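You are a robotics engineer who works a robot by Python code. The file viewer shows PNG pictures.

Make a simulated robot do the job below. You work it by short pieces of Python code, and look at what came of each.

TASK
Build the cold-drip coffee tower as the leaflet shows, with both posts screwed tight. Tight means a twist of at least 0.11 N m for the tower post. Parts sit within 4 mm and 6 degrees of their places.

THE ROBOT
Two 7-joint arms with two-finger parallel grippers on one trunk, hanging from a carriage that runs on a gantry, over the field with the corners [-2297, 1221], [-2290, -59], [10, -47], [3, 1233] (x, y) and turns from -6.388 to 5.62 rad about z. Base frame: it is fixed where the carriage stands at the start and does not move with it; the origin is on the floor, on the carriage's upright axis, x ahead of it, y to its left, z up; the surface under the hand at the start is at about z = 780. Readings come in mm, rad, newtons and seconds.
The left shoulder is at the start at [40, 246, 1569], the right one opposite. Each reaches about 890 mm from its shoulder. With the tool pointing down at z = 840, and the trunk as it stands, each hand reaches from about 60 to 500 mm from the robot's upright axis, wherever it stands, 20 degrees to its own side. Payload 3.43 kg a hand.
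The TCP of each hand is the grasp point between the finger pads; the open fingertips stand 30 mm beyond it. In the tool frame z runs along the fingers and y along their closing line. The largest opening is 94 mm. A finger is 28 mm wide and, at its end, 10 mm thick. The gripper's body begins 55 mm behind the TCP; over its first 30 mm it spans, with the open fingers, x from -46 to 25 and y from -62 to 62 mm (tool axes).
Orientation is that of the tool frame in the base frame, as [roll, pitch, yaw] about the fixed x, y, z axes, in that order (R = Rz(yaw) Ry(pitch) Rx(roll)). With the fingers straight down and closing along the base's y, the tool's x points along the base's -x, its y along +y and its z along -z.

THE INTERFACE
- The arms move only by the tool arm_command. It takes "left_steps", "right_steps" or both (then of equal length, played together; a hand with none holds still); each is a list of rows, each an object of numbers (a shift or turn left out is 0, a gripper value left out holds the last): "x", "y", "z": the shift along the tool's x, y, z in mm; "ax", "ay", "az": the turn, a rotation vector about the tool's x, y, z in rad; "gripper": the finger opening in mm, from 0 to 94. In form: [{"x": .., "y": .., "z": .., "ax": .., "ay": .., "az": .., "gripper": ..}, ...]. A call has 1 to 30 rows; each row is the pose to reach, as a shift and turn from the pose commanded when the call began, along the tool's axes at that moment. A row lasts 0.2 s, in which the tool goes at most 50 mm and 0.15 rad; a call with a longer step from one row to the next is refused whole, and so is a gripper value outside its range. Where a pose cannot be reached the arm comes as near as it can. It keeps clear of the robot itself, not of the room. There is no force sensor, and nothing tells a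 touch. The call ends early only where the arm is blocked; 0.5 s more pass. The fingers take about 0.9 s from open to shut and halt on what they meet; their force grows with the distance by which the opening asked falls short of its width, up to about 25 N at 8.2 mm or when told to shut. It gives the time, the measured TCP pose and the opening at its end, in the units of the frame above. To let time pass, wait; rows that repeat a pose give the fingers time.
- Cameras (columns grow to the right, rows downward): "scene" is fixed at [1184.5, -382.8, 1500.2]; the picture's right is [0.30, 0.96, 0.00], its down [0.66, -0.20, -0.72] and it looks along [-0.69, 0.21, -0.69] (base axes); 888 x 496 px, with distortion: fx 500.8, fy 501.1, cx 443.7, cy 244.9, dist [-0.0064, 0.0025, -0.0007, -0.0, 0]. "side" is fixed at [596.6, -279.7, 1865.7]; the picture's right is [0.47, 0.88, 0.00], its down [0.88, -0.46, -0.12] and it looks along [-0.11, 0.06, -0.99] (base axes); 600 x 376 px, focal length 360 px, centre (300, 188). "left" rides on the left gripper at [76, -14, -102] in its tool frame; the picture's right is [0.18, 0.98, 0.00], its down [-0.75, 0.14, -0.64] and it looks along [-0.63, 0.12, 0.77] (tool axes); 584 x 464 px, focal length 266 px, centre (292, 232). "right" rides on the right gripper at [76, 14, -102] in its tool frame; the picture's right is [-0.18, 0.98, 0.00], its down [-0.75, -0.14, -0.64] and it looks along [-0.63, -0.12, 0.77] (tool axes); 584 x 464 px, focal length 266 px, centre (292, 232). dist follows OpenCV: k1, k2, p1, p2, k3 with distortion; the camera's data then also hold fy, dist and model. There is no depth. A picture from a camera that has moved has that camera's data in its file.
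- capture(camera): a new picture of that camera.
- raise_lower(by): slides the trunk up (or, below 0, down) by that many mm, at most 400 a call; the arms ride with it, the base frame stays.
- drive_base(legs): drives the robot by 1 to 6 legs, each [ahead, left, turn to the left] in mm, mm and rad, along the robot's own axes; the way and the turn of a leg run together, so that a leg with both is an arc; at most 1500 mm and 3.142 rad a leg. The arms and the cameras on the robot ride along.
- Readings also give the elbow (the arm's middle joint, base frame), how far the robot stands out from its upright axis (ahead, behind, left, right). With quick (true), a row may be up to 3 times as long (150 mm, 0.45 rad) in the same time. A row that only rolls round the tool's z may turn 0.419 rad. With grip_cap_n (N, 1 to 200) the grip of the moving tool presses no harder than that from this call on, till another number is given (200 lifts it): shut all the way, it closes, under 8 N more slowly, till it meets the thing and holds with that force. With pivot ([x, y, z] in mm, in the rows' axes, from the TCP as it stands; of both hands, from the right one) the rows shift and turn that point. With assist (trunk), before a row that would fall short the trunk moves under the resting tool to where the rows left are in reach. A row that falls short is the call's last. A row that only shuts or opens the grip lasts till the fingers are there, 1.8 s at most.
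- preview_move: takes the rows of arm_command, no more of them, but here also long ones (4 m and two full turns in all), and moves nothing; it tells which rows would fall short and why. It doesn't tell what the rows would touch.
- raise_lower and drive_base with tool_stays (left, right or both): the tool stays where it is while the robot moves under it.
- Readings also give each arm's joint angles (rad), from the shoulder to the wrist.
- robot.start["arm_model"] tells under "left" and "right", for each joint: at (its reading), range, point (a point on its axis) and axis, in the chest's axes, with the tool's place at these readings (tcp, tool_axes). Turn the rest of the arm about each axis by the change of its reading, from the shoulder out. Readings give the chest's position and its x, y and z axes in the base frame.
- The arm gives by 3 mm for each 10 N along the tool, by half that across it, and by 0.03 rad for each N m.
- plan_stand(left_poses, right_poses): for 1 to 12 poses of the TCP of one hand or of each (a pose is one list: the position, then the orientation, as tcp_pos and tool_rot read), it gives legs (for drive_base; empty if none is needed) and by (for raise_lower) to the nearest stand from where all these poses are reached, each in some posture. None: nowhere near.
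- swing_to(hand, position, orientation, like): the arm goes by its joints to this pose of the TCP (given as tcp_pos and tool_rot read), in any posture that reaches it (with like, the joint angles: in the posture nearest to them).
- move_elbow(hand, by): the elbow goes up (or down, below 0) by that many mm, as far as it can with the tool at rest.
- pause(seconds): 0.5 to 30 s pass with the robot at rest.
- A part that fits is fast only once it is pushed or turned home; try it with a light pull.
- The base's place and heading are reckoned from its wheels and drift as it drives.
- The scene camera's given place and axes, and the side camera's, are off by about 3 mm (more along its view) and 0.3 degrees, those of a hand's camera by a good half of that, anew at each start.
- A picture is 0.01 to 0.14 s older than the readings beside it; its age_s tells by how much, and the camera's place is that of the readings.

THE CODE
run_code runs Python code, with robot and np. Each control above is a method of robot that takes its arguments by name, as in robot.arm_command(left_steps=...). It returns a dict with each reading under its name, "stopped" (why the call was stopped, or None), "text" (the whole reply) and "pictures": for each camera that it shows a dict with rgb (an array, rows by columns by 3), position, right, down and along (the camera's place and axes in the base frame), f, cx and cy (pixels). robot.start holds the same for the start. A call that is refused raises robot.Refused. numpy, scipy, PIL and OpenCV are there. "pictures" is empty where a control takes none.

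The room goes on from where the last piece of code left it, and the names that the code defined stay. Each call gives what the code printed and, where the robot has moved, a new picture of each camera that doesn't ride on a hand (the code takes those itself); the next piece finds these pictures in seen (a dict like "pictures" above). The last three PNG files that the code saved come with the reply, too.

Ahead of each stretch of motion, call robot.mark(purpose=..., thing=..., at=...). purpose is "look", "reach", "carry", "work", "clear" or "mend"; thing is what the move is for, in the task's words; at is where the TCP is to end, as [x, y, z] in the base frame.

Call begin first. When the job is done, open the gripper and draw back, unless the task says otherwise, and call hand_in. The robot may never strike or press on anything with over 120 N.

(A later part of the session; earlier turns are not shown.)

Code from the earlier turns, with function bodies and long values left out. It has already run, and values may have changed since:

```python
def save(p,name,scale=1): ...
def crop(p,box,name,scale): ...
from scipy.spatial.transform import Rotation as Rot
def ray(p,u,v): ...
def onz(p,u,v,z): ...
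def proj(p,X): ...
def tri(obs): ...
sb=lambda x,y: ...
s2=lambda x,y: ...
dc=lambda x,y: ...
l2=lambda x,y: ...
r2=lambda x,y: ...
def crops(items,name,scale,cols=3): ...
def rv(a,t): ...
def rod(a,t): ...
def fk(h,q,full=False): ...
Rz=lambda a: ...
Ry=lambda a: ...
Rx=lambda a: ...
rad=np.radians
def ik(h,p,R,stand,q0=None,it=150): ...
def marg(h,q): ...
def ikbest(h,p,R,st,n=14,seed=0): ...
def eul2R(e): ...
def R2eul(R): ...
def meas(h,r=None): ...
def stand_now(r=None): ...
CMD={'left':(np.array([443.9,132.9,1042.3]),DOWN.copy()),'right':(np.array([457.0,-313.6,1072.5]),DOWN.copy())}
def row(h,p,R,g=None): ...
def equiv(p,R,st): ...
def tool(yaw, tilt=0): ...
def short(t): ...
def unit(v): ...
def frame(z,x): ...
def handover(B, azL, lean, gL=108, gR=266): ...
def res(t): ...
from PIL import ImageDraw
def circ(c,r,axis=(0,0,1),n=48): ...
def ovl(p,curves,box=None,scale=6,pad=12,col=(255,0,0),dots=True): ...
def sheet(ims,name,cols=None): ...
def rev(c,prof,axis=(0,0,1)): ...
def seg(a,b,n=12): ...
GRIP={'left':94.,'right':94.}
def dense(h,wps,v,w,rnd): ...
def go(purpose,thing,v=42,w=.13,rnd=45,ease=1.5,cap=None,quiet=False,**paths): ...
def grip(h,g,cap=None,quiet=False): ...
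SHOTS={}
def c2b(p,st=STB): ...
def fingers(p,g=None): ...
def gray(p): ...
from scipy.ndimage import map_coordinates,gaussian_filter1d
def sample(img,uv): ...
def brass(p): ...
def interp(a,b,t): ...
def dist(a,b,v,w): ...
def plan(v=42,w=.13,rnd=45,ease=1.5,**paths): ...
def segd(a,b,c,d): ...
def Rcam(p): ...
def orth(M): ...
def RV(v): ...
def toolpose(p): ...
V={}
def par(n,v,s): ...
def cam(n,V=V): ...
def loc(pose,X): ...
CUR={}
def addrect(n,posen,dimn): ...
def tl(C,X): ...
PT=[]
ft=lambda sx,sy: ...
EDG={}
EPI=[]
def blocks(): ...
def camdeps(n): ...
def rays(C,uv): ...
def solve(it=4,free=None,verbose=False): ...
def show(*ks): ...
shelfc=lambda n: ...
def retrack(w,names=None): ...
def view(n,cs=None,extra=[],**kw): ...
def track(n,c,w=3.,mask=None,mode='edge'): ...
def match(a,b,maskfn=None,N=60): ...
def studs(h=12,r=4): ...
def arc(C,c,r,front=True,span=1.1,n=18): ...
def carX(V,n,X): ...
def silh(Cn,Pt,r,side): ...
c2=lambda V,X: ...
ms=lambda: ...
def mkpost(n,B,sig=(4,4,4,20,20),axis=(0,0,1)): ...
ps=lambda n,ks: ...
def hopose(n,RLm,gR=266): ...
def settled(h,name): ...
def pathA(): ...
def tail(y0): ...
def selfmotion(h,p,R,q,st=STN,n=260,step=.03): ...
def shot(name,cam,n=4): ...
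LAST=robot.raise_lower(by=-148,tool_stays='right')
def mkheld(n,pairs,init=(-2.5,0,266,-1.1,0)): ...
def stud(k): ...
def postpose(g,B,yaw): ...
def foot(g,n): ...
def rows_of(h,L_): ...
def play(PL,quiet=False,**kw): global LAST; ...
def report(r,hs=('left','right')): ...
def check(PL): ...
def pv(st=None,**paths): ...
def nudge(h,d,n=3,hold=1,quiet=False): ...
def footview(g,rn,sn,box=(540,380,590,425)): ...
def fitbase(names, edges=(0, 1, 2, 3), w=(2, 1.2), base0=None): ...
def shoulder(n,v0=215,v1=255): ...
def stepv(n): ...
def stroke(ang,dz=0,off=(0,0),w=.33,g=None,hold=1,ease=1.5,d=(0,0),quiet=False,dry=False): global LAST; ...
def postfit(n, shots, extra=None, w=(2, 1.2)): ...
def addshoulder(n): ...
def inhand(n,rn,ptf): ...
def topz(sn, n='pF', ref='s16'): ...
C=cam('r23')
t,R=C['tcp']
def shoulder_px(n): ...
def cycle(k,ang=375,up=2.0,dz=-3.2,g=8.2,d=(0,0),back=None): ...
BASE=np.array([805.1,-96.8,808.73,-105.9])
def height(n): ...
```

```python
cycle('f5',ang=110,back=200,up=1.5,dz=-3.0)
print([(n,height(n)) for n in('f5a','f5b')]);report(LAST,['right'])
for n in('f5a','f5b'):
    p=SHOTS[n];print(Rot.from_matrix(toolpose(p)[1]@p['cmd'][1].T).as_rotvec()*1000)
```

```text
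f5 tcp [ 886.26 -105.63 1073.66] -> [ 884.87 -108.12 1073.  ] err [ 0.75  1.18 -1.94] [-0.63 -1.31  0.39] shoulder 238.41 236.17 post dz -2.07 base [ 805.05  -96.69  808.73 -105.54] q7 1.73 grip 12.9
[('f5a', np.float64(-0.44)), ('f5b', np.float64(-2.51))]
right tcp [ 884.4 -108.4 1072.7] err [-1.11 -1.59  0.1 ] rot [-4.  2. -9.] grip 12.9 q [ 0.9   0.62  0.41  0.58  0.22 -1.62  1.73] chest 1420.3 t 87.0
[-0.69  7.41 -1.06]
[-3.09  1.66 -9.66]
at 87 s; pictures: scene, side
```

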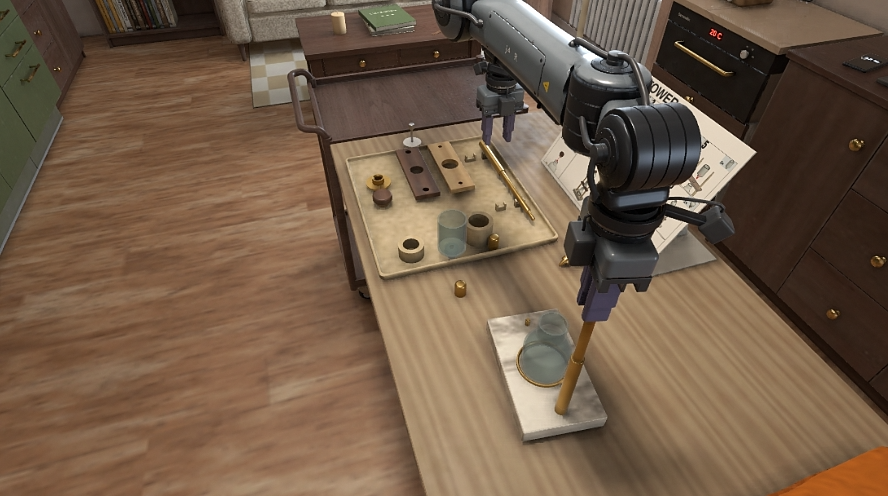

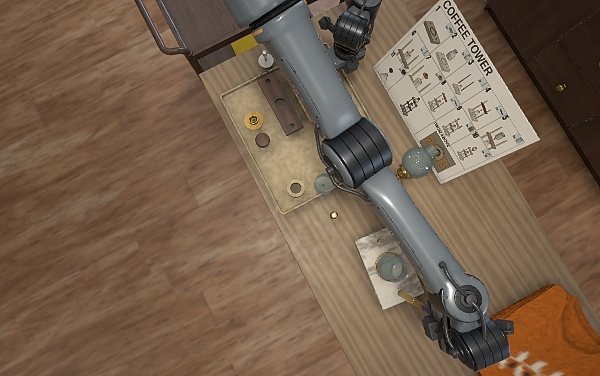

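```python
robot.mark(purpose='work',thing='tower post',at=[float(x) for x in CMD['right'][0]])
grip('right',0,quiet=True)
def st_(k):
    p=shot(k,'right',2);shot(k+'s','scene',2);t=toolpose(p)[0];b=fitbase([k+'s'],base0=BASE,w=(4,2,1.2))
    print(k,'tcp',t,'err',t-CMD['right'][0],'shoulder',shoulder_px(k),'h',height(k),'base',b,'grip',LAST['right_gripper_width'],'q7',LAST['right_joint angles'][6]);return b
st_('f6');stroke(rad(20),dz=-1.5,w=.15,quiet=True);b=st_('f7')
if abs(b[3]-BASE[3])<15: stroke(rad(47),dz=-1,w=.2,quiet=True);b=st_('f8')
```

```text
f6 tcp [ 884.92 -108.05 1072.96] err [-0.59 -1.25  0.35] shoulder 230.28 h -6.25 base [ 805.11  -96.7   808.73 -106.1 ] grip 12.5 q7 1.731
f7 tcp [ 885.22 -106.13 1073.79] err [-0.29  0.67  2.68] shoulder 232.25 h -4.18 base [ 805.21  -96.68  808.73 -107.3 ] grip 12.5 q7 1.965
f8 tcp [ 886.51 -104.39 1072.87] err [1.   2.41 2.77] shoulder 244.12 h 2.36 base [ 805.21  -96.77  808.73 -106.92] grip 12.5 q7 2.527
at 90 s; pictures: scene, side
```

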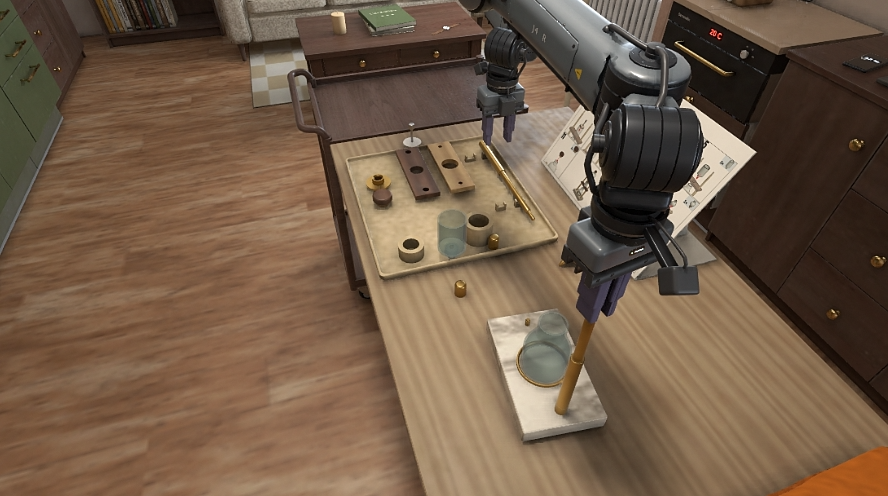

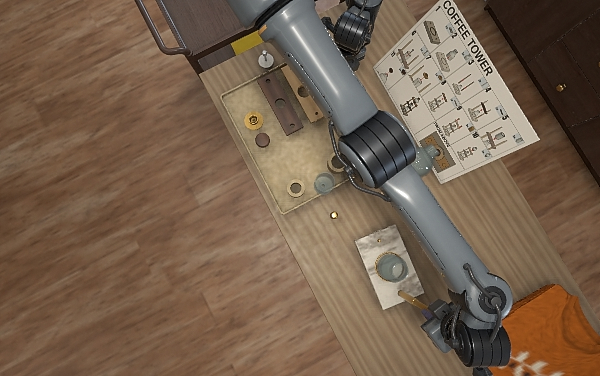

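```python
def bright(n,box,scale,gam=.5):
    im=(255*(SHOTS[n]['rgb']/255.)**gam).astype(np.uint8);p=dict(cam(n));p['rgb']=im;o=ovl(p,[],box=box,scale=scale);ImageDraw.Draw(o).text((3,15),n,fill=(255,255,0));return o
sheet([bright(n,(274,220,310,262),7) for n in('f4b','f5a','f5b','f6','f7','f8')]+[bright(n,(274,72,310,114),7,1) for n in('f4b','f5a','f5b','f6','f7','f8')],'a.png',6)
sheet([bright(n,(548,388,580,420),9,.8) for n in('s13','s18','f3s','f4s','f5s','f8s')]+[bright(n,(562,344,594,376),9,.8) for n in('s13','s18','f3s','f4s','f5s','f8s')],'b.png',6)
```

```text
at 90 s; pictures: a.png, b.png
```

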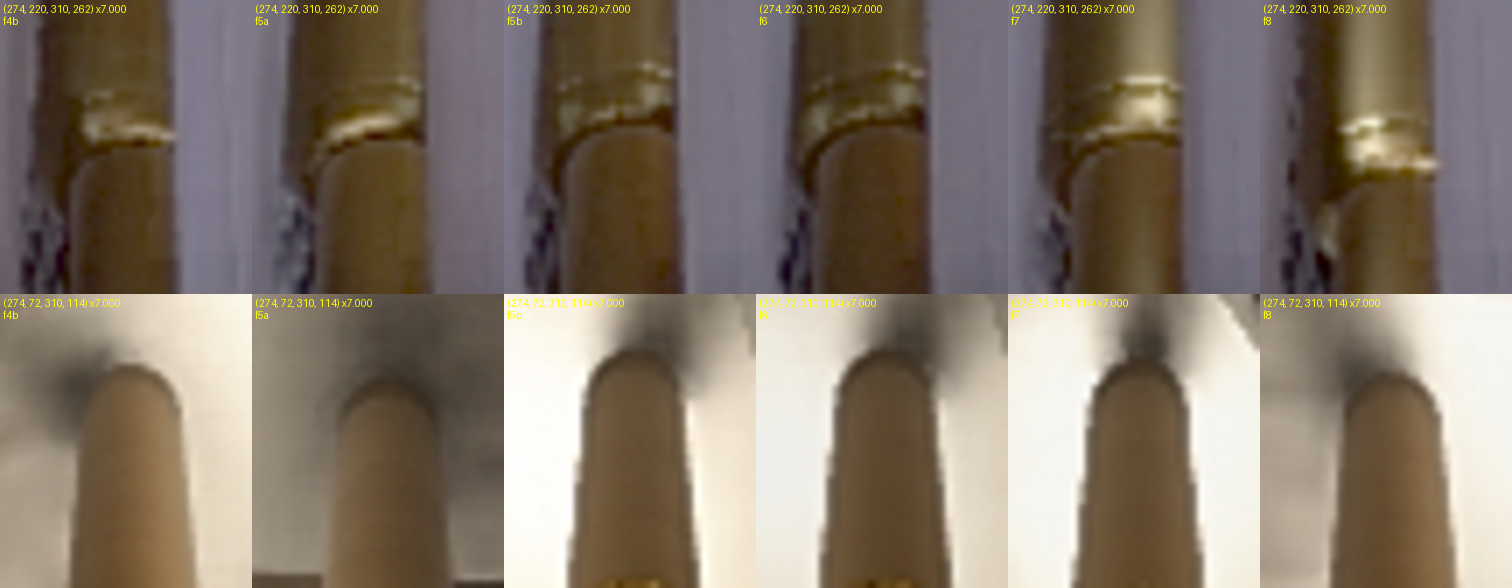

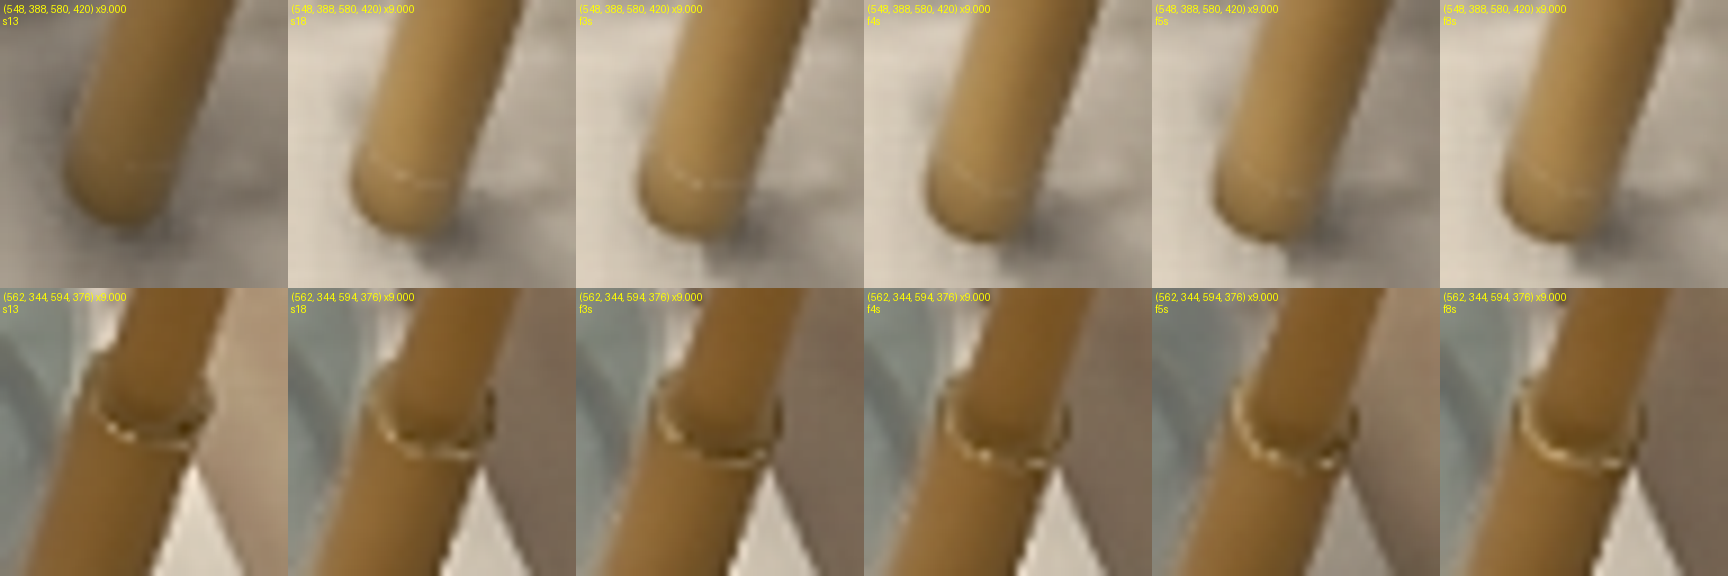

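```python
def footgap(sn,base,k='far',r=8.75):
    C=cam(sn);c=loc(base,[{'near':-80,'far':80}[k],0,0])[0];img=C['rgb'].astype(float);ch=img[...,0]-img[...,2];out=[]
    d=C['position'][:2]-c[:2];a0=np.arctan2(d[1],d[0]);zs=np.arange(-10,22,.2)
    for da in(-.5,-.25,0,.25,.5):
        X=c+r*np.array([np.cos(a0+da),np.sin(a0+da),0])+np.outer(zs,[0,0,1]);pr=sample(ch,proj(C,X))
        lo=pr[:15].mean();g=gaussian_filter1d(pr,6,order=1);out.append(zs[g.argmax()])
    return np.round(out,1),round(np.mean(out),2)
for n in('s12','s13','s14','s15','s18','f3s','f4s','f5s','f6s','f8s'):
    b=fitbase([n],base0=BASE,w=(3,1.5));print(n,b,footgap(n,b))
b=fitbase(['s5'],base0=BASE,w=(3,1.5));print('bare stud',footgap('s5',b,r=4),footgap('s5',b,'near',r=4))
```

```text
s12 [ 805.02  -95.99  808.73 -114.91] (array([ 9.6,  9.6,  9.4,  9.8, 10. ]), np.float64(9.68))
s13 [ 804.82  -96.01  808.73 -113.66] (array([7.4, 7.6, 6.6, 7.2, 7.2]), np.float64(7.2))
s14 [ 804.88  -96.31  808.73 -109.9 ] (array([5.4, 6.4, 6.2, 5.4, 5.4]), np.float64(5.76))
s15 [ 805.1   -96.76  808.73 -105.99] (array([5.4, 5.8, 6.2, 6. , 6. ]), np.float64(5.88))
s18 [ 805.11  -96.8   808.73 -105.86] (array([4.2, 4.8, 5. , 5. , 4.8]), np.float64(4.76))
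f3s [ 805.1   -96.77  808.73 -105.94] (array([2.6, 3.2, 3.8, 4. , 4.8]), np.float64(3.68))
f4s [ 805.15  -96.78  808.73 -106.55] (array([2.6, 2.4, 3.6, 2.8, 2.4]), np.float64(2.76))
f5s [ 805.03  -96.69  808.73 -105.39] (array([2.2, 2. , 3. , 2. , 2.2]), np.float64(2.28))
f6s [ 805.14  -96.69  808.73 -106.58] (array([3.4, 2. , 2.8, 2. , 2.4]), np.float64(2.52))
f8s [ 805.21  -96.76  808.73 -106.96] (array([2. , 2.6, 3. , 2.4, 2.8]), np.float64(2.56))
bare stud (array([4.4, 5.2, 4.2, 4.2, 4. ]), np.float64(4.4)) (array([5.8, 6. , 4.8, 5.2, 4. ]), np.float64(5.16))
at 90 s; pictures: none, as the robot has not moved
```

```python
robot.mark(purpose='clear',thing='tower post',at=[float(x) for x in CMD['right'][0]])
grip('right',40);settled('right','r24');shot('s19','scene',6);shot('d19','side',6)
BASE=fitbase(['s19'],base0=BASE,w=(3,1.5));print(BASE,footgap('s19',BASE))
cF=loc(BASE,[80,0,0])[0]
def pm(c,z):return rev(c+[0,0,z],[(0,8.75),(133,8.75),(285,6.25),(285,3.6)])
gpost=lambda rn:(lambda t,R,G:rev(t+R@G[:3],[(0,8.75),(133,8.75),(285,6.25),(285,3.6)],R@unit(np.r_[G[3:5],0]-G[:3])))(*cam(rn)['tcp'],V['gA'])
def around(n,cur,k,half=14,scale=13):
    uv=proj(cam(n),cur[k].mean(0))[0];b=(int(uv[0]-half),int(uv[1]-half),int(uv[0]+half),int(uv[1]+half));return ovl(cam(n),[c[::2] for c in cur],box=b,scale=scale)
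sheet([around('s10',gpost('r14'),0),around('s10',gpost('r14'),1),around('r14',gpost('r14'),1),around('r14',gpost('r14'),2),
       around('s19',pm(cF,0),0),around('s19',pm(cF,0),1),around('r24',pm(cF,0),1),around('r24',pm(cF,0),2),around('s19',pm(cF,0),2)],'a.png',5)
```

```text
right tcp [ 884.4 -105.3 1068.3] err [-1.11  1.51 -1.8 ] rot [ 0. -0. -5.] grip 39.5 q [ 1.08  0.62  0.36  0.32  0.62 -1.48  2.53] chest 1420.6 t 91.3
r24 tcp [ 885.04 -105.73 1068.74] err [-0.47  1.07 -1.37] rot [ 0.59 -0.57 -5.74]
[ 805.2   -96.72  808.73 -107.07] (array([3.2, 2.2, 3.2, 2.6, 2.6]), np.float64(2.76))
at 91 s; pictures: scene, side, a.png
```

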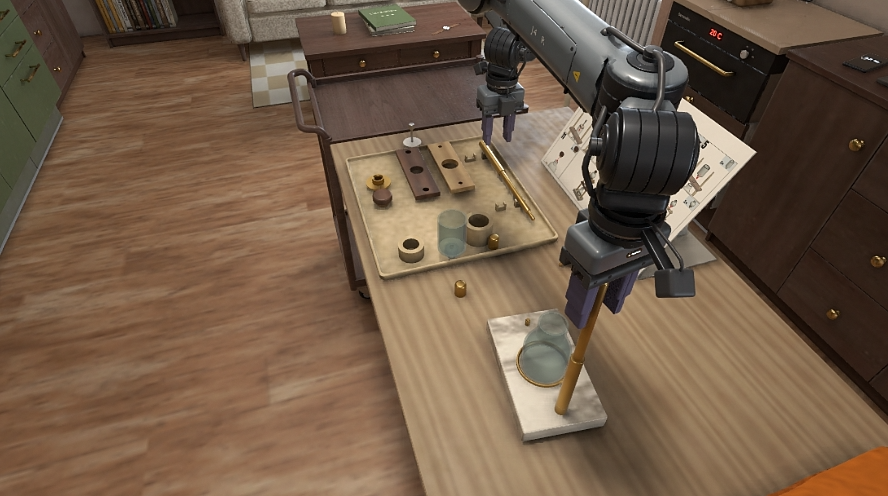

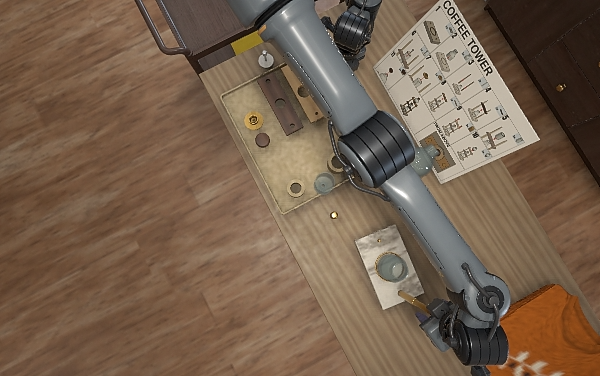

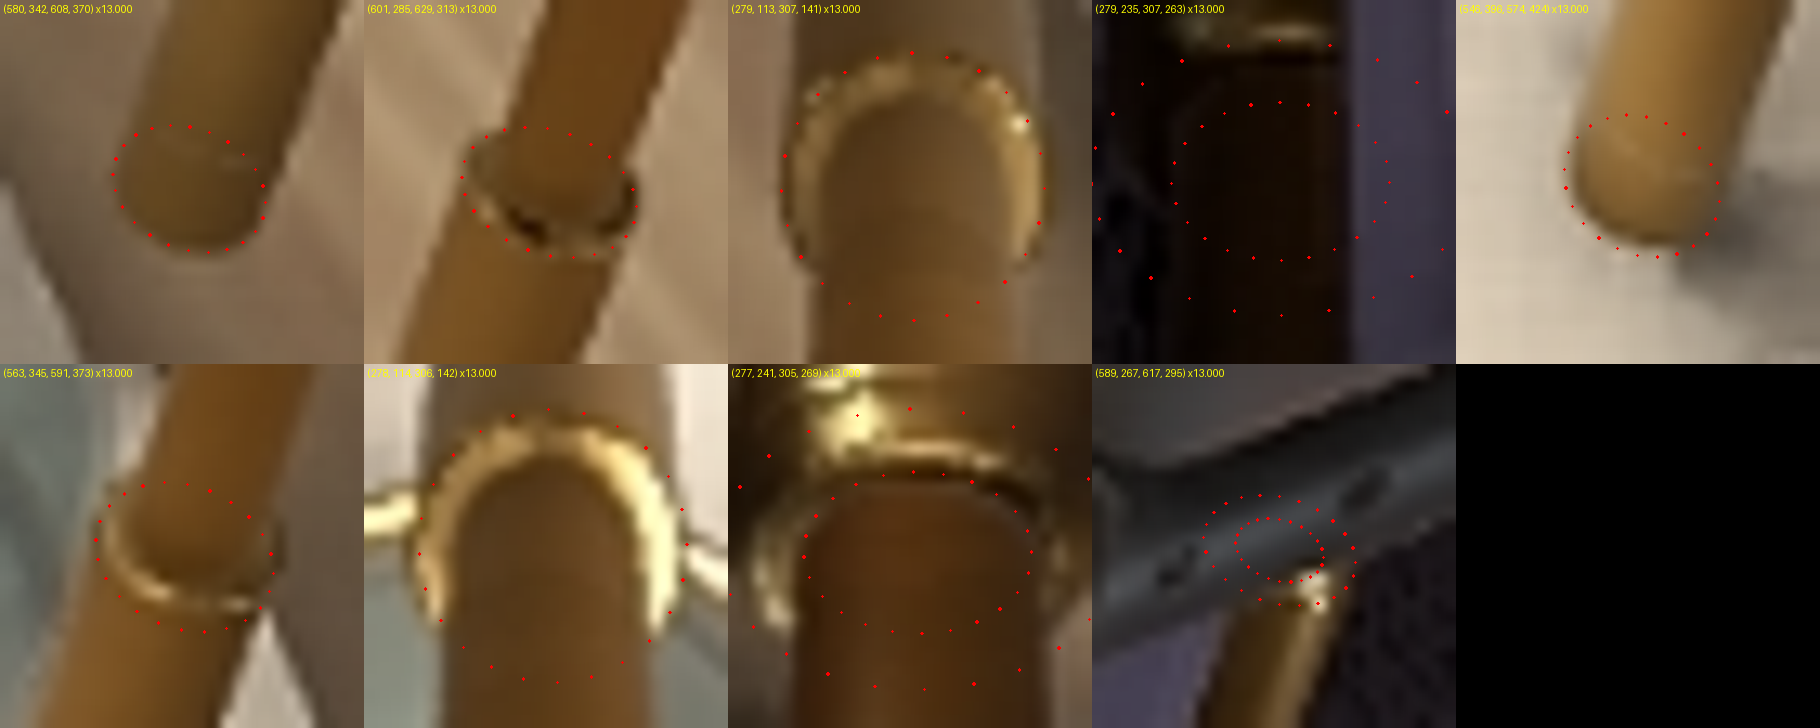

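```python
Bp=np.array([159,40,804.5]);ab=unit([1,.006,0])
pb=rev(Bp,[(0,8.75),(133,8.75),(285,6.25),(311.6,3.6)],ab)
sheet([around('r8',pb,0,22,10),around('r9',pb,0,22,10),around('r8',pb,1,22,10),around('r11',pb,3,22,10),around('side0',pb,0,11,20),around('side0',pb,3,11,20),around('r1',pb,3,22,10),around('r2',pb,3,22,10)],'a.png',4)
sheet([bright('r7',(250,100,280,130),16,1),bright('r1',(255,175,285,205),16,1),bright('r2',(250,195,280,225),16,1),bright('s5',(520,312,538,330),26,1)],'b.png')
```

```text
at 91 s; pictures: a.png, b.png
```

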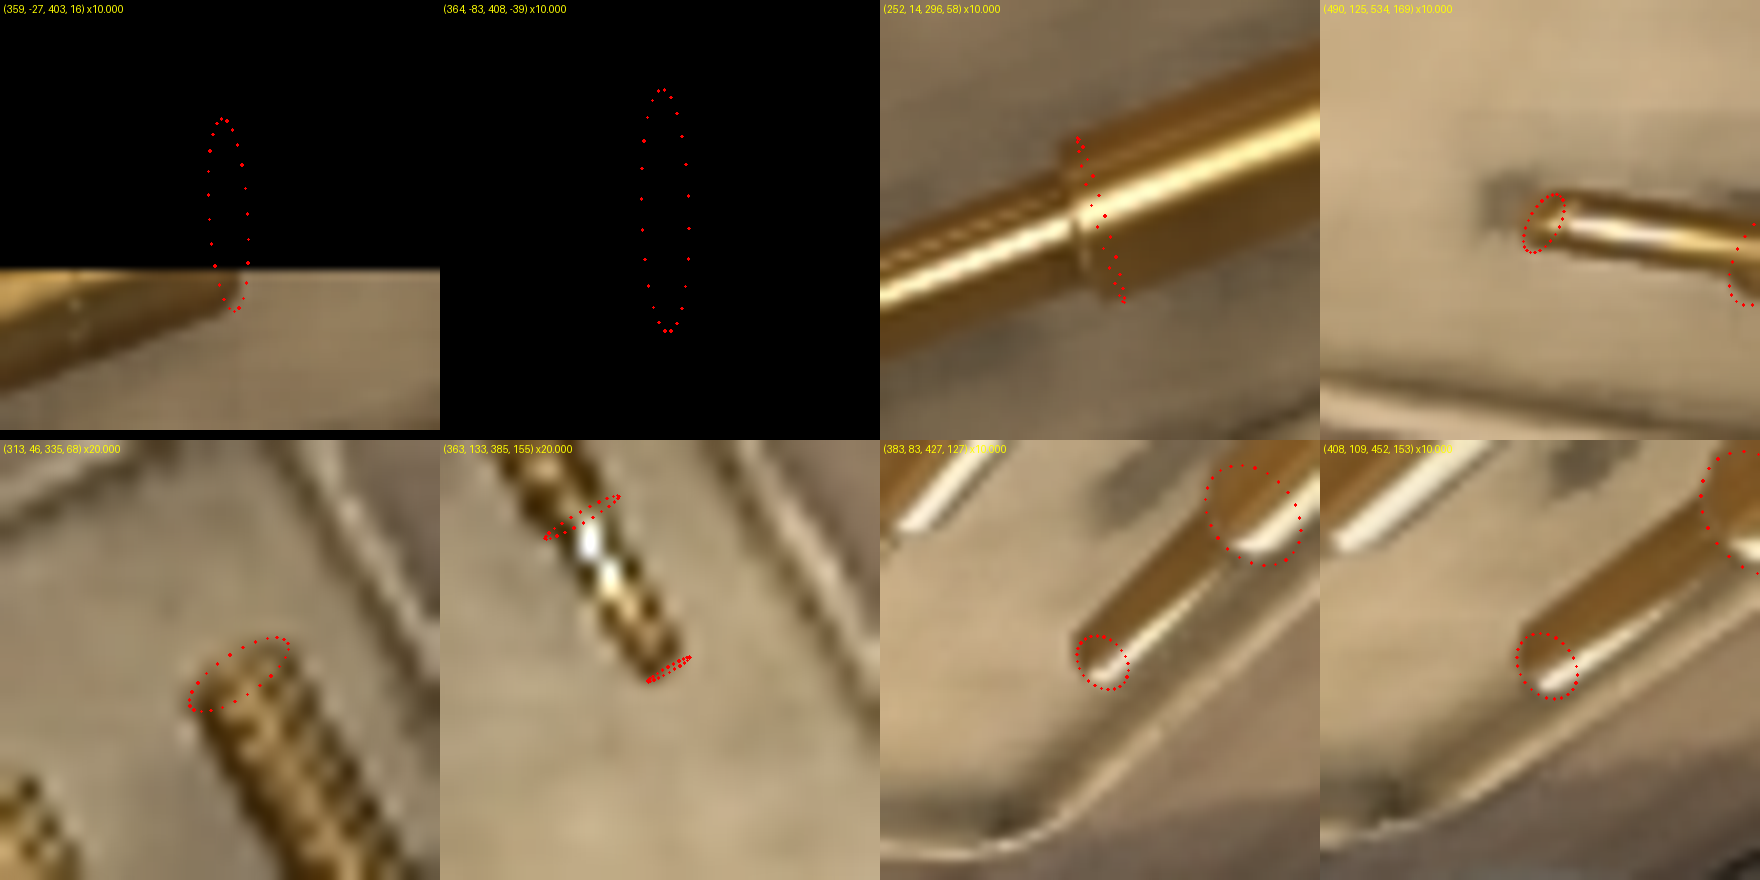

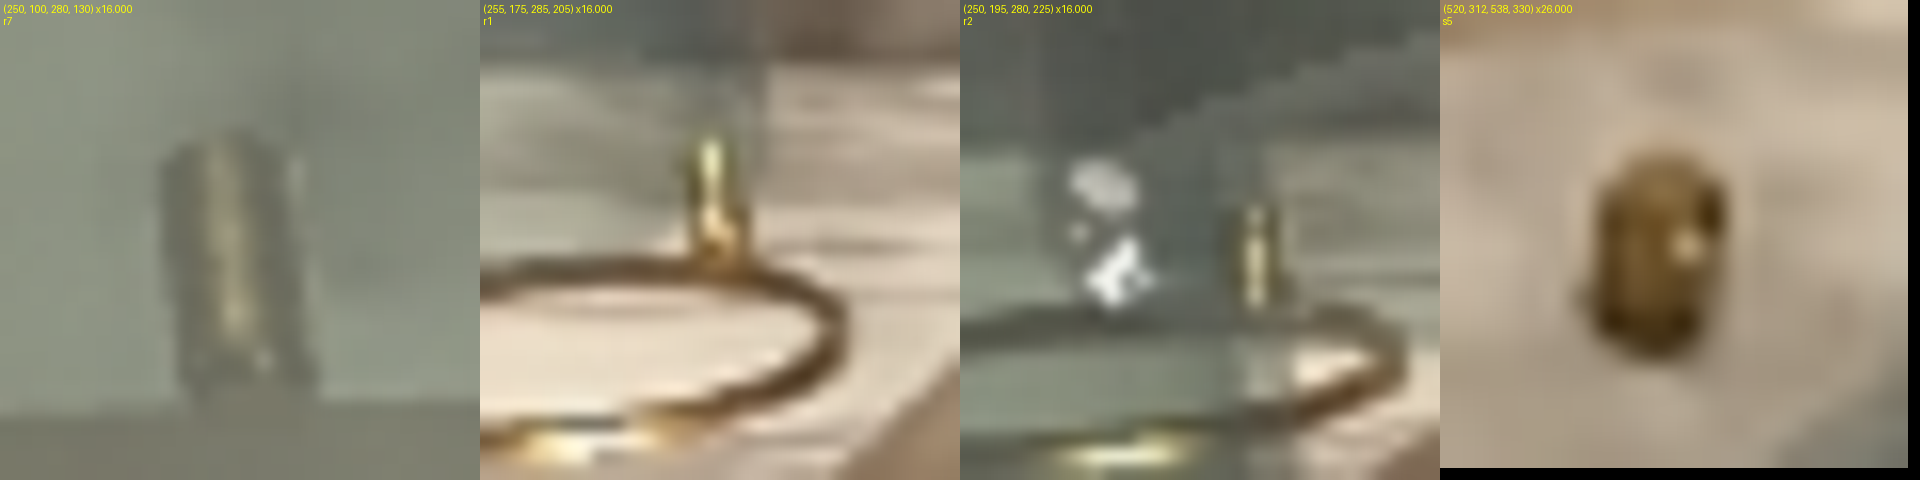

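```python
b15=fitbase(['s15'],base0=BASE,w=(3,1.5));c15=loc(b15,[80,0,0])[0];print(c15,cF)
sheet([around('s15',pm(c15,0),1),around('s16',pm(c15,0),1),around('s19',pm(cF,0),1),around('r20',pm(c15,0),2),around('r21',pm(c15,0),2),
       around('r24',pm(cF,0),2),around('s15',pm(c15,0),2),around('d15',pm(c15,0),1,9,20),around('d19',pm(cF,0),1,9,20),around('r20',pm(c15,0),1)],'a.png',5)
for n,z in(('s19',133),('s19',285),('d19',133),('r24',285),('r24',133)):
    print(n,z,proj(cam(n),cF+[0,0,z+1])-proj(cam(n),cF+[0,0,z]))
```

```text
[ 884.65 -105.18  808.73] [ 884.74 -105.27  808.73]
s19 133 [[ 0.15 -0.43]]
s19 285 [[ 0.21 -0.62]]
d19 133 [[0.13 0.08]]
r24 285 [[-0.01  1.74]]
r24 133 [[-0.    0.41]]
at 91 s; pictures: a.png
```

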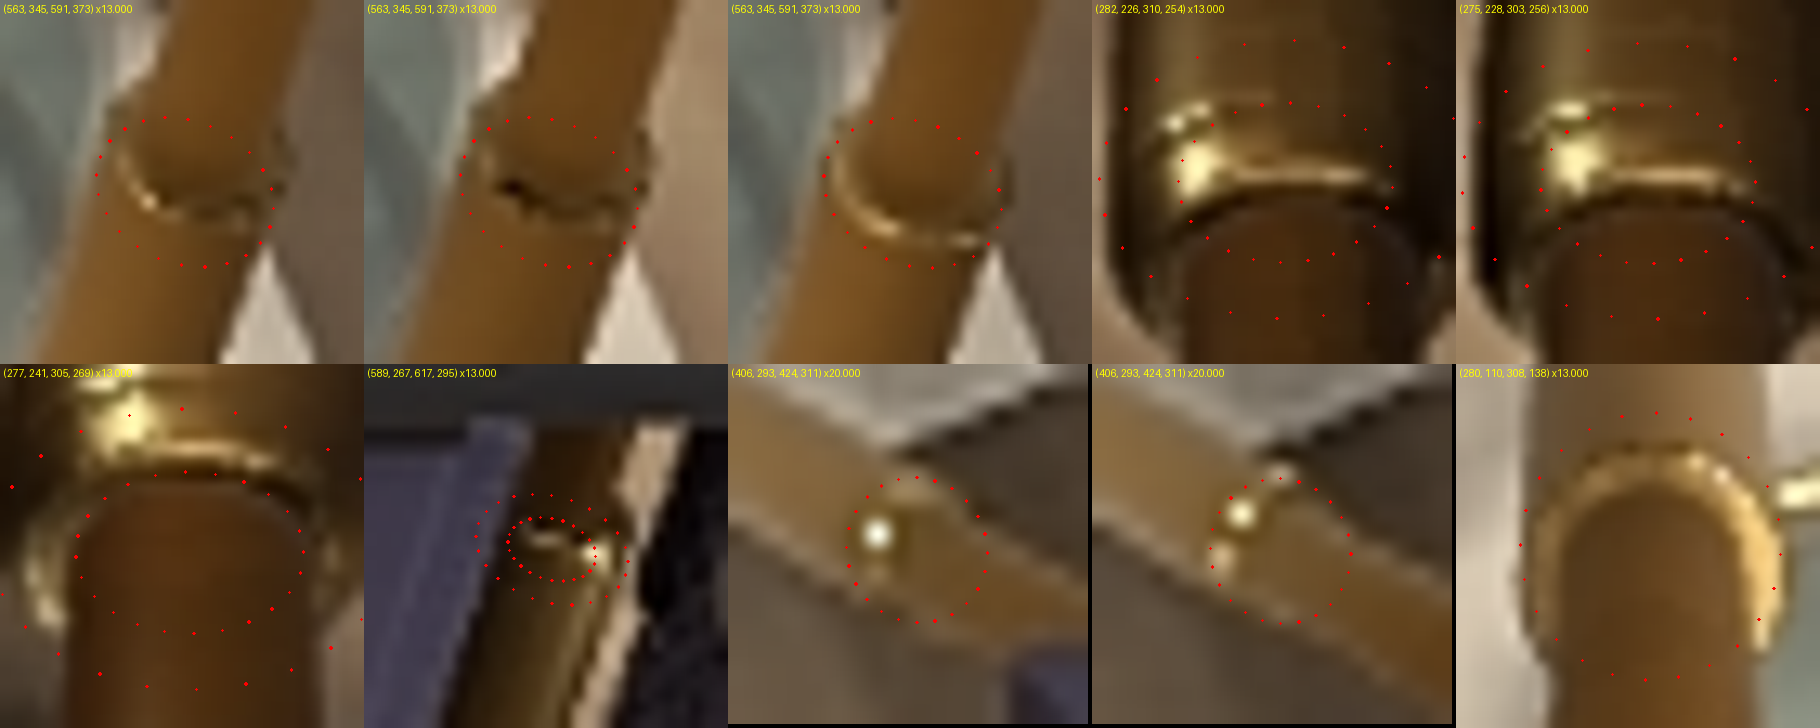

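```python
def freeze():
    # keep the camera calibration, drop the old observations
    EDG.clear();PT.clear();EPI.clear()
freeze()
def fit(keys,shots,w=(2.5,1.5,1.2),ridge={},noise=True,verbose=True):
    EDG.clear();keys=[keys] if isinstance(keys,str) else keys
    for ww in w:
        for s,cs in shots.items():
            for c in cs:track(s,c,ww*(1.5 if SHOTS[s]['cam'] in CMD else .8))
        solve(2,free=lambda k:k in keys or (noise and k[0]=='n' and k[1:] in shots),verbose=verbose and ww==w[-1])
    show(*keys)
par('lB',[40,804.5,6,0],[4,3,20,10])
lpt=lambda V,s:np.c_[159.5+s,V['lB'][0]+V['lB'][2]*s/1000,V['lB'][1]+V['lB'][3]*s/1000]
for s in(-1,1):
    CUR[f'lBa{s}']=(lambda V,C,s=s:silh(C,lpt(V,np.linspace(45,128,12)),8.75,s),['lB'])
    CUR[f'lBb{s}']=(lambda V,C,s=s:silh(C,lpt(V,np.linspace(142,235,12)),6.25,s),['lB'])
shot('l10','left')
fit('lB',{n:ps('lB','ab') for n in('l8','l9','l10','r8','l2','scene0')})
xg=262;pB=lpt(V,np.array([xg-159.5]))[0];print(pB)
t,R=cam('l10')['tcp'];eL=t-CMD['left'][0];print(eL,Rot.from_matrix(R@CMD['left'][1].T).as_rotvec()*1000)
print(res(pv(None,left=[((xg,pB[1],860),tool(.5)),((xg,pB[1],819),tool(.5))])))
print(CMD['right'][1][:,0])
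view('l10',ps('lB','ab'),box=(200,0,400,290),scale=2.5).save('a.png')
```

```text
{'l8:lBb1': (12, 0.75), 'l2:lBa-1': (8, 0.41), 'l2:lBa1': (10, 0.74), 'scene0:lBa-1': (12, 0.42)}
lB [ 39.23 806.52   6.09 -10.88] +- [0.21 0.57 0.82 3.67]
[262.    39.85 805.41]
[ 0.33 -0.41  0.11] [ 0.7  -4.04 -3.08]
ok
[ 0.99  0.16 -0.  ]
at 91 s; pictures: scene, side, a.png
```

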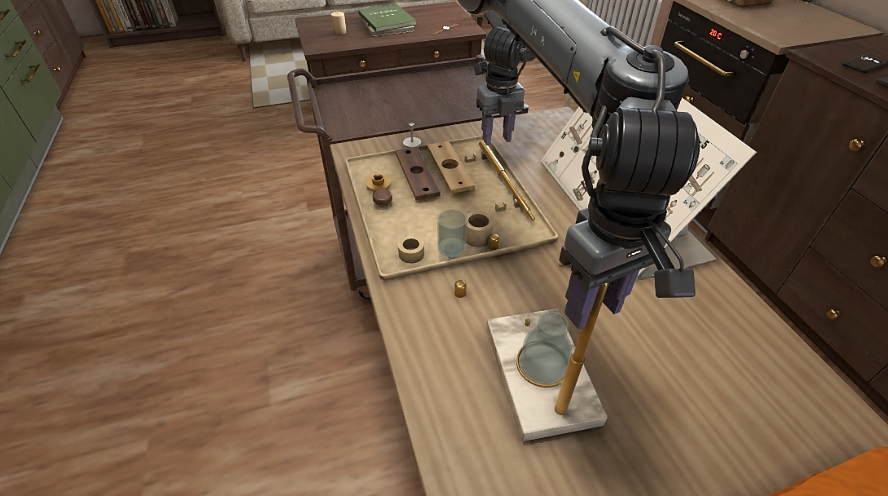

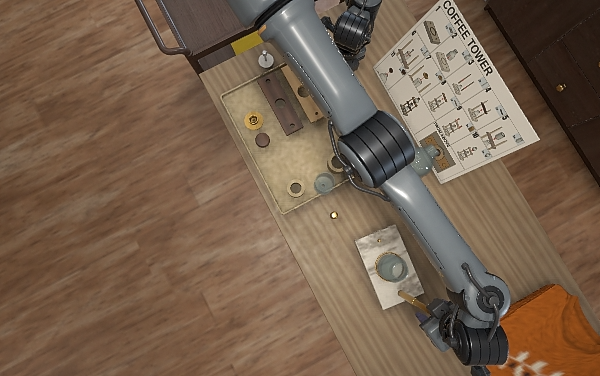

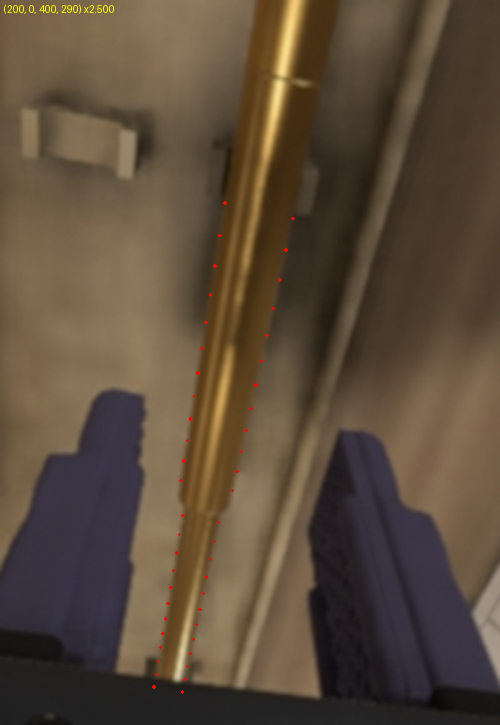

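```python
pr,Rr=CMD['right']
go('reach','second tower post',v=30,rnd=15,right=[(pr+[0,0,24],Rr),(pr+[-90,-14,24],Rr)],left=[((261.7,40.2,860),tool(.5),31),((261.7,40.2,821),tool(.5))])
settled('left','l11');shot('s20','scene');shot('d20','side');settled('right','r25')
sheet([view('l11',ps('lB','ab'),box=(150,0,450,290),scale=2.3),around('s20',pm(cF,0)+[circ(cF+[0,0,311.5],3.6)],4,25,13),around('d20',pm(cF,0)+[circ(cF+[0,0,311.5],3.6)],4,20,13)],'a.png')
```

```text
right tcp [ 795.4 -120.2 1093.7] err [-0.11  0.61 -0.4 ] rot [-7.  2. -3.] grip 39.5 q [ 0.5   0.58  0.33  1.21  0.75 -2.02  2.55] chest 1420.7 t 93.0
left tcp [262.2  39.5 820.9] err [ 0.5 -0.7 -0.1] rot [ 2.  3. -5.] grip 31.4 q [ 0.19 -0.12 -1.12  1.23 -0.7  -1.39  0.96] chest 1420.7 t 93.0
l11 tcp [262.34  38.91 821.02] err [ 0.64 -1.29  0.02] rot [ 2.16  2.57 -4.7 ]
r25 tcp [ 796.22 -119.89 1093.86] err [ 0.72  0.92 -0.25] rot [-5.94  2.64 -3.81]
at 93 s; pictures: scene, side
```

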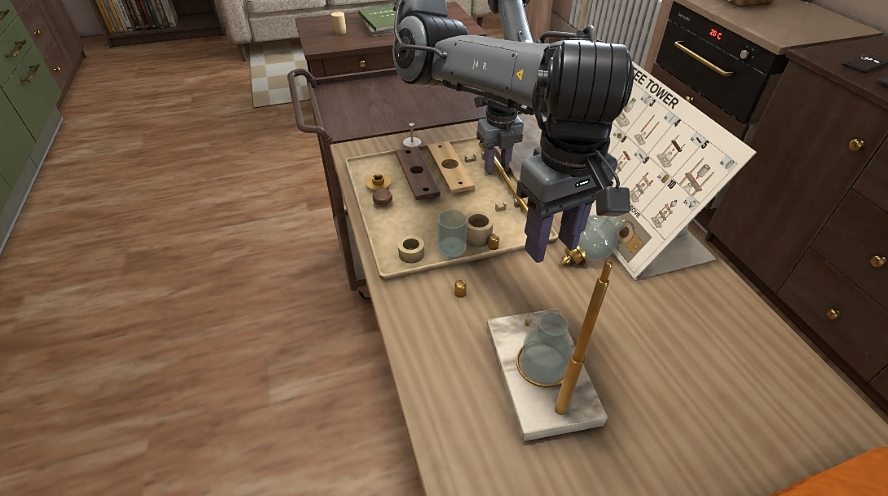

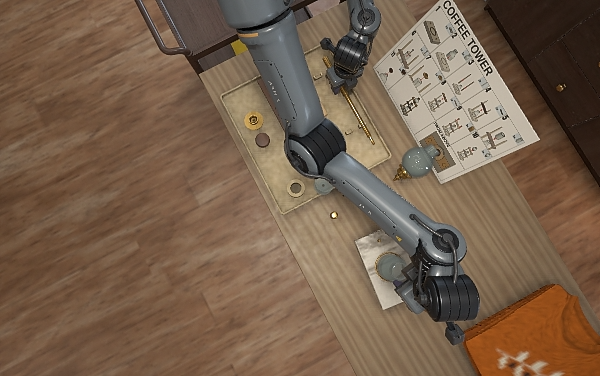

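```python
robot.mark(purpose='reach',thing='second tower post',at=[261.7,40.2,821])
grip('left',0)
dn=np.array([0,0,-148.]);pr,Rr=CMD['right'];pl,Rl=CMD['left']
yaw0=np.degrees(np.arctan2(-Rr[1,0],-Rr[0,0]));print(yaw0)
def S_(path):return [(np.array(w[0],float)+dn,w[1]) for w in path]
for Bxy in[(300,120),(330,110)]:
  for azL in(-6,-15):
    B=np.array([*Bxy,838.]);(pL,RL),(pR,RR),a=handover(B,azL,0,gL=102.5);yR=180+azL
    Lp=[((262,50,975),tool(0,45)),(pL,RL)]
    Rp_=[((760,-90,1130),tool(yaw0+20)),((720,-60,1085),tool(-60)),((690,-40,1075),tool(30)),((640,-10,1080),tool(110)),((540,50,1100),tool(yR)),(pR+tool(yR)[:,0]*45+[0,0,12],tool(yR)),(pR,tool(yR))]
    Ro=[(pR+tool(yR)[:,0]*80+[0,0,10],tool(yR)),((600,10,1120),tool(165)),((725,-87,1100),tool(165))]
    tail_=[((845,-30,1120),tool(160))]
    n=len(Rp_)+len(Ro);Lq=Lp+[Lp[-1]]*(n-2)
    print(Bxy,azL,res(pv(None,right=S_(Rp_+Ro),left=S_(Lq))),'| elbow down?',res(pv(None,right=S_(Rp_+Ro+tail_),left=S_(Lq+Lq[-1:]))))
```

```text
left tcp [261.7  39.4 820.8] err [ 0.  -0.8 -0.2] rot [ 0. -7. -4.] grip 17.1 q [ 0.19 -0.11 -1.12  1.24 -0.7  -1.38  0.96] chest 1420.7 t 94.1
-170.99997449414371
(300, 120) -6 ok | elbow down? ok
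(300, 120) -15 ok | elbow down? ok
(330, 110) -6 ok | elbow down? ok
(330, 110) -15 ok | elbow down? ok
at 94 s; pictures: scene, side
```

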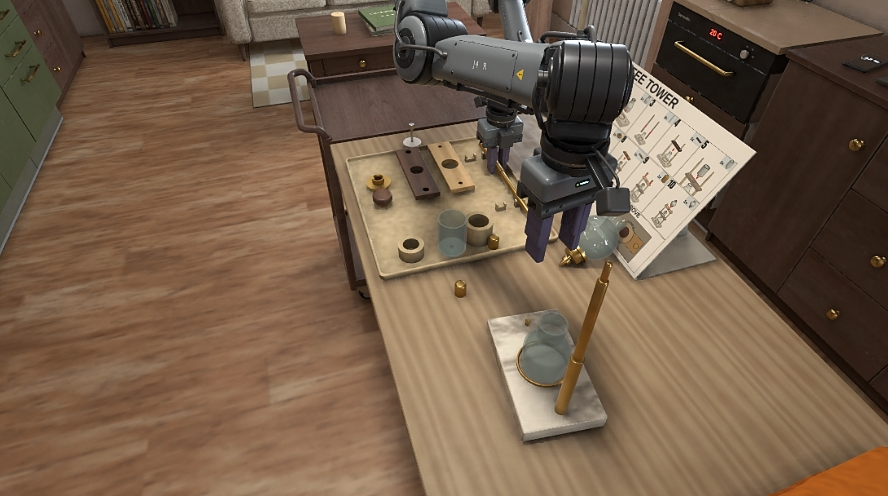

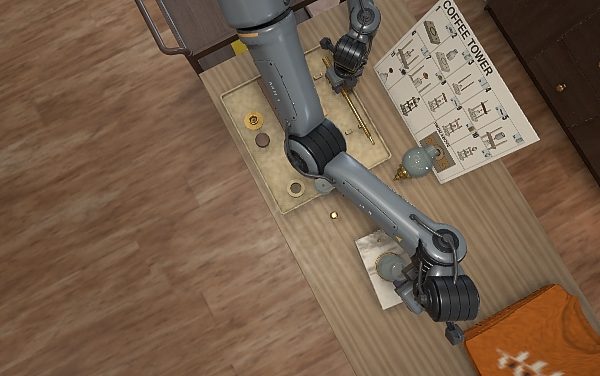

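```python
def lift(by,stays=None):
    global LAST
    z0=LAST['chest position'][2];LAST=robot.raise_lower(by=by,**({'tool_stays':stays} if stays else {}))
    for h in CMD:
        if stays not in(h,'both'):CMD[h]=(CMD[h][0]+[0,0,by],CMD[h][1])
    report(LAST)
robot.mark(purpose='carry',thing='second tower post',at=[261.7,40.2,969])
lift(148)
B=np.array([320,110,838.]);(pL,RL),(pR,RR),a=handover(B,-8,0,gL=102.5)
def rollpath(h,pts,ang,wmax=.38,v=42,g=None,rnd=60):
    # positions along a rounded path, with a pure roll round the tool axis spread over it
    p0,R0_=CMD[h];o,s=dense(h,[(p,R0_) for p in pts],v,1,rnd);n=int(np.ceil(max(s[-1],abs(ang)/wmax)+1.5))
    k=np.arange(n)+.5;sp=np.minimum(1,np.minimum(k,n-k)/1.5);u=np.cumsum(sp)/sp.sum();Pp=np.array([x[0] for x in o])
    return [(np.array([np.interp(x*s[-1],s,Pp[:,i]) for i in range(3)]),R0_@Rz(ang*x),GRIP[h] if g is None else g) for x in u]
def resample(L_,n,h):
    full=[(CMD[h][0],CMD[h][1],L_[0][2])]+L_;o=[]
    for x in np.linspace(0,len(L_),n+1)[1:]:
        i=min(int(x),len(L_)-1);p,R,_=interp(full[i],full[i+1],x-i);o.append((p,R,full[i+1][2]))
    return o
RP=rollpath('right',[(745,-85,1085),(660,-20,1075),(590,30,1095)],-rad(172+171))
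LP=plan(left=[((268,55,975),tool(0,45)),(pL,RL)],w=.12)['left'];print(len(RP),len(LP))
n=max(len(RP),len(LP));PL={'right':resample(RP,n,'right'),'left':resample(LP,n,'left')}
print(check(PL))
print([round(np.linalg.norm((l[0]+l[1][:,2]*15-l[1][:,0]*210)-r[0])) for l,r in zip(PL['left'],PL['right'])],[round((l[0]+l[1][:,2]*15+l[1][:,0]*103)[2]) for l in PL['left']])
print([round(np.linalg.norm(r[0][:2]-cF[:2])) for r in PL['right']],[round(r[0][2]) for r in PL['right']])
```

```text
left tcp [262.2  39.1 966.5] err [ 0.5 -1.1 -2.5] rot [ 1.  1. -7.] grip 17.1 q [ 0.18 -0.11 -1.12  1.24 -0.68 -1.39  0.94] chest 1569.0 t 96.5
right tcp [ 796.7 -119.9 1239.1] err [ 1.19  0.91 -3.  ] rot [-5.  2. -3.] grip 39.5 q [ 0.49  0.56  0.35  1.22  0.7  -2.01  2.59] chest 1569.0 t 96.5
18 15
(18, 'every row is in reach')
[452, 424, 398, 376, 358, 347, 339, 332, 327, 321, 315, 310, 305, 301, 296, 292, 286, 284] [951, 943, 934, 926, 918, 910, 902, 894, 886, 878, 871, 864, 857, 851, 846, 841, 838, 838]
[92, 98, 104, 110, 117, 123, 132, 144, 159, 177, 196, 216, 237, 257, 277, 297, 318, 324] [1236, 1216, 1196, 1176, 1157, 1137, 1118, 1102, 1090, 1082, 1079, 1078, 1079, 1080, 1084, 1089, 1093, 1095]
at 96 s; pictures: scene, side
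```

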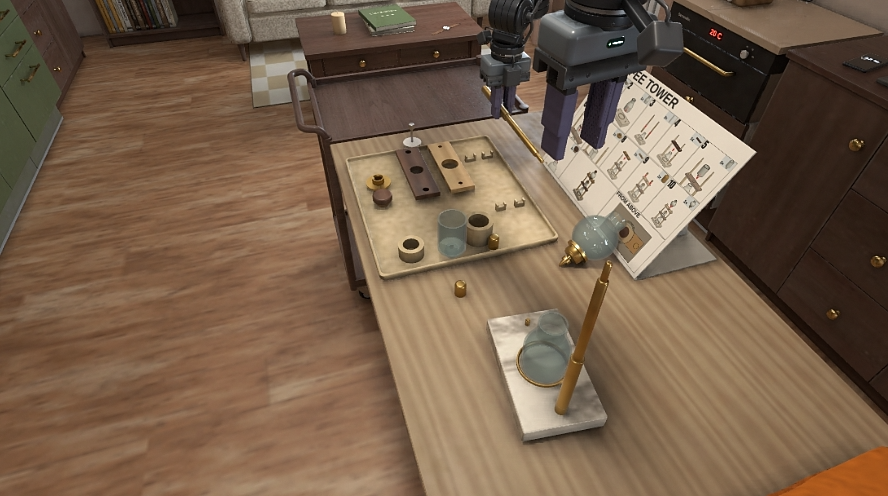

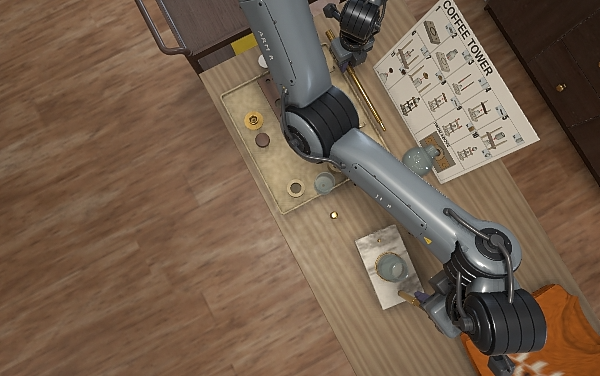

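```python
robot.mark(purpose='carry',thing='second tower post',at=[float(x) for x in pL])
try: play(PL)
except robot.Refused as e: print('refused',e)
else:
    tL,RLm=settled('left','l12');settled('right','r26');shot('s21','scene');shot('d21','side')
    c=tL+RLm[:,2]*15.5;a=-RLm[:,0];pB_,ptB=mkpost('hB',c-a*102.5,axis=a)
    fit('hB',{'s21':ps('hB','abc')+['hBbot','hBtop'],'d21':ps('hB','bc')+['hBtop'],'l12':ps('hB','a'),'r26':ps('hB','ab')},w=(3,2,1.2))
    tL,RLm=cam('l12')['tcp'];print('in left tool frame',RLm.T@(V['hB'][:3]-tL),RLm.T@unit(np.r_[V['hB'][3:]/1000,1])*1000)
    sheet([view('s21',[],extra=pB_(),scale=600),view('d21',[],extra=pB_(),scale=600),view('r26',[],extra=pB_(),box=(100,0,484,300),scale=1.6)],'a.png')
```

```text
refused row 2 steps farther than a row can; nothing moved
at 96 s; pictures: scene, side
```

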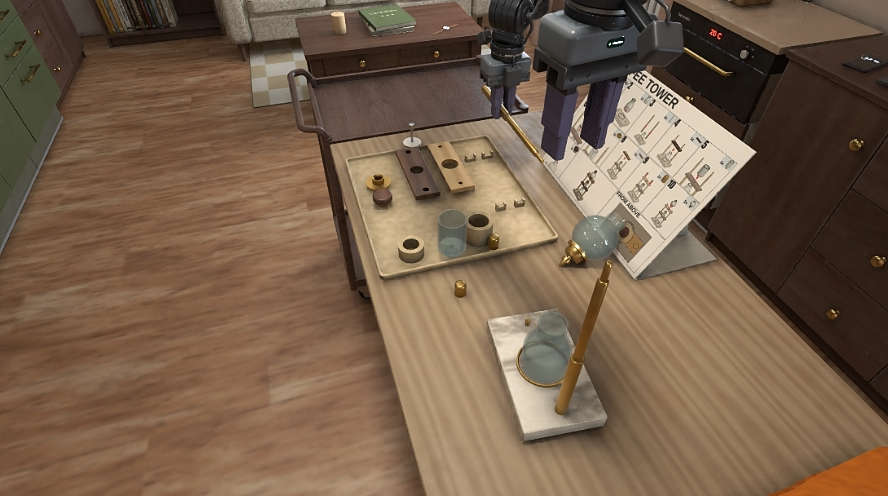

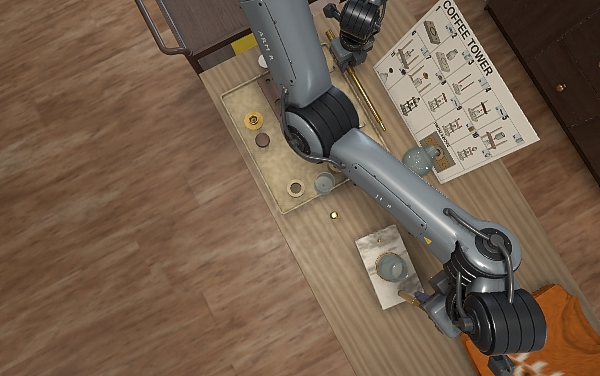

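```python
robot.mark(purpose='carry',thing='second tower post',at=[float(x) for x in pL])
play(PL,quick=True)
tL,RLm=settled('left','l12');settled('right','r26');shot('s21','scene');shot('d21','side')
c=tL+RLm[:,2]*15.5;a=-RLm[:,0];pB_,ptB=mkpost('hB',c-a*102.5,axis=a)
fit('hB',{'s21':ps('hB','abc')+['hBbot','hBtop'],'l12':ps('hB','a'),'r26':ps('hB','ab')},w=(3,2,1.2))
tL,RLm=cam('l12')['tcp'];print('in left tool frame',RLm.T@(V['hB'][:3]-tL),RLm.T@unit(np.r_[V['hB'][3:]/1000,1])*1000)
sheet([view('s21',[],extra=pB_(),scale=600),view('d21',[],extra=pB_(),scale=600),view('r26',[],extra=pB_(),box=(100,0,484,300),scale=1.6)],'a.png')
```

```text
right tcp [ 589.8   29.7 1093.4] err [-0.2 -0.3 -1.6] rot [-3.  6. -1.] grip 39.5 q [ 0.29 -0.13  0.78  1.58 -1.12 -1.9  -1.79] chest 1569.5 t 101.6
left tcp [309.6 111.6 939.6] err [ 1.48 -0.07 -0.9 ] rot [-0. -2. -7.] grip 17.1 q [ 0.11 -0.05 -1.17  0.59  0.27  0.86  0.29] chest 1569.5 t 101.6
l12 tcp [308.65 111.32 939.22] err [ 0.53 -0.35 -1.28] rot [ 0.09 -0.47 -7.04]
r26 tcp [ 590.09   29.63 1093.88] err [ 0.09 -0.37 -1.12] rot [-3.26  5.63 -0.92]
{'r26:hBa-1': (7, 0.77), 'r26:hBa1': (6, 0.48)}
hB [325.28 107.68 837.49   4.6   -1.21] +- [0.47 0.28 0.39 2.88 1.69]
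in left tool frame [101.74  -0.47  17.37] [-999.99   -0.5     5.06]
at 102 s; pictures: scene, side, a.png
```

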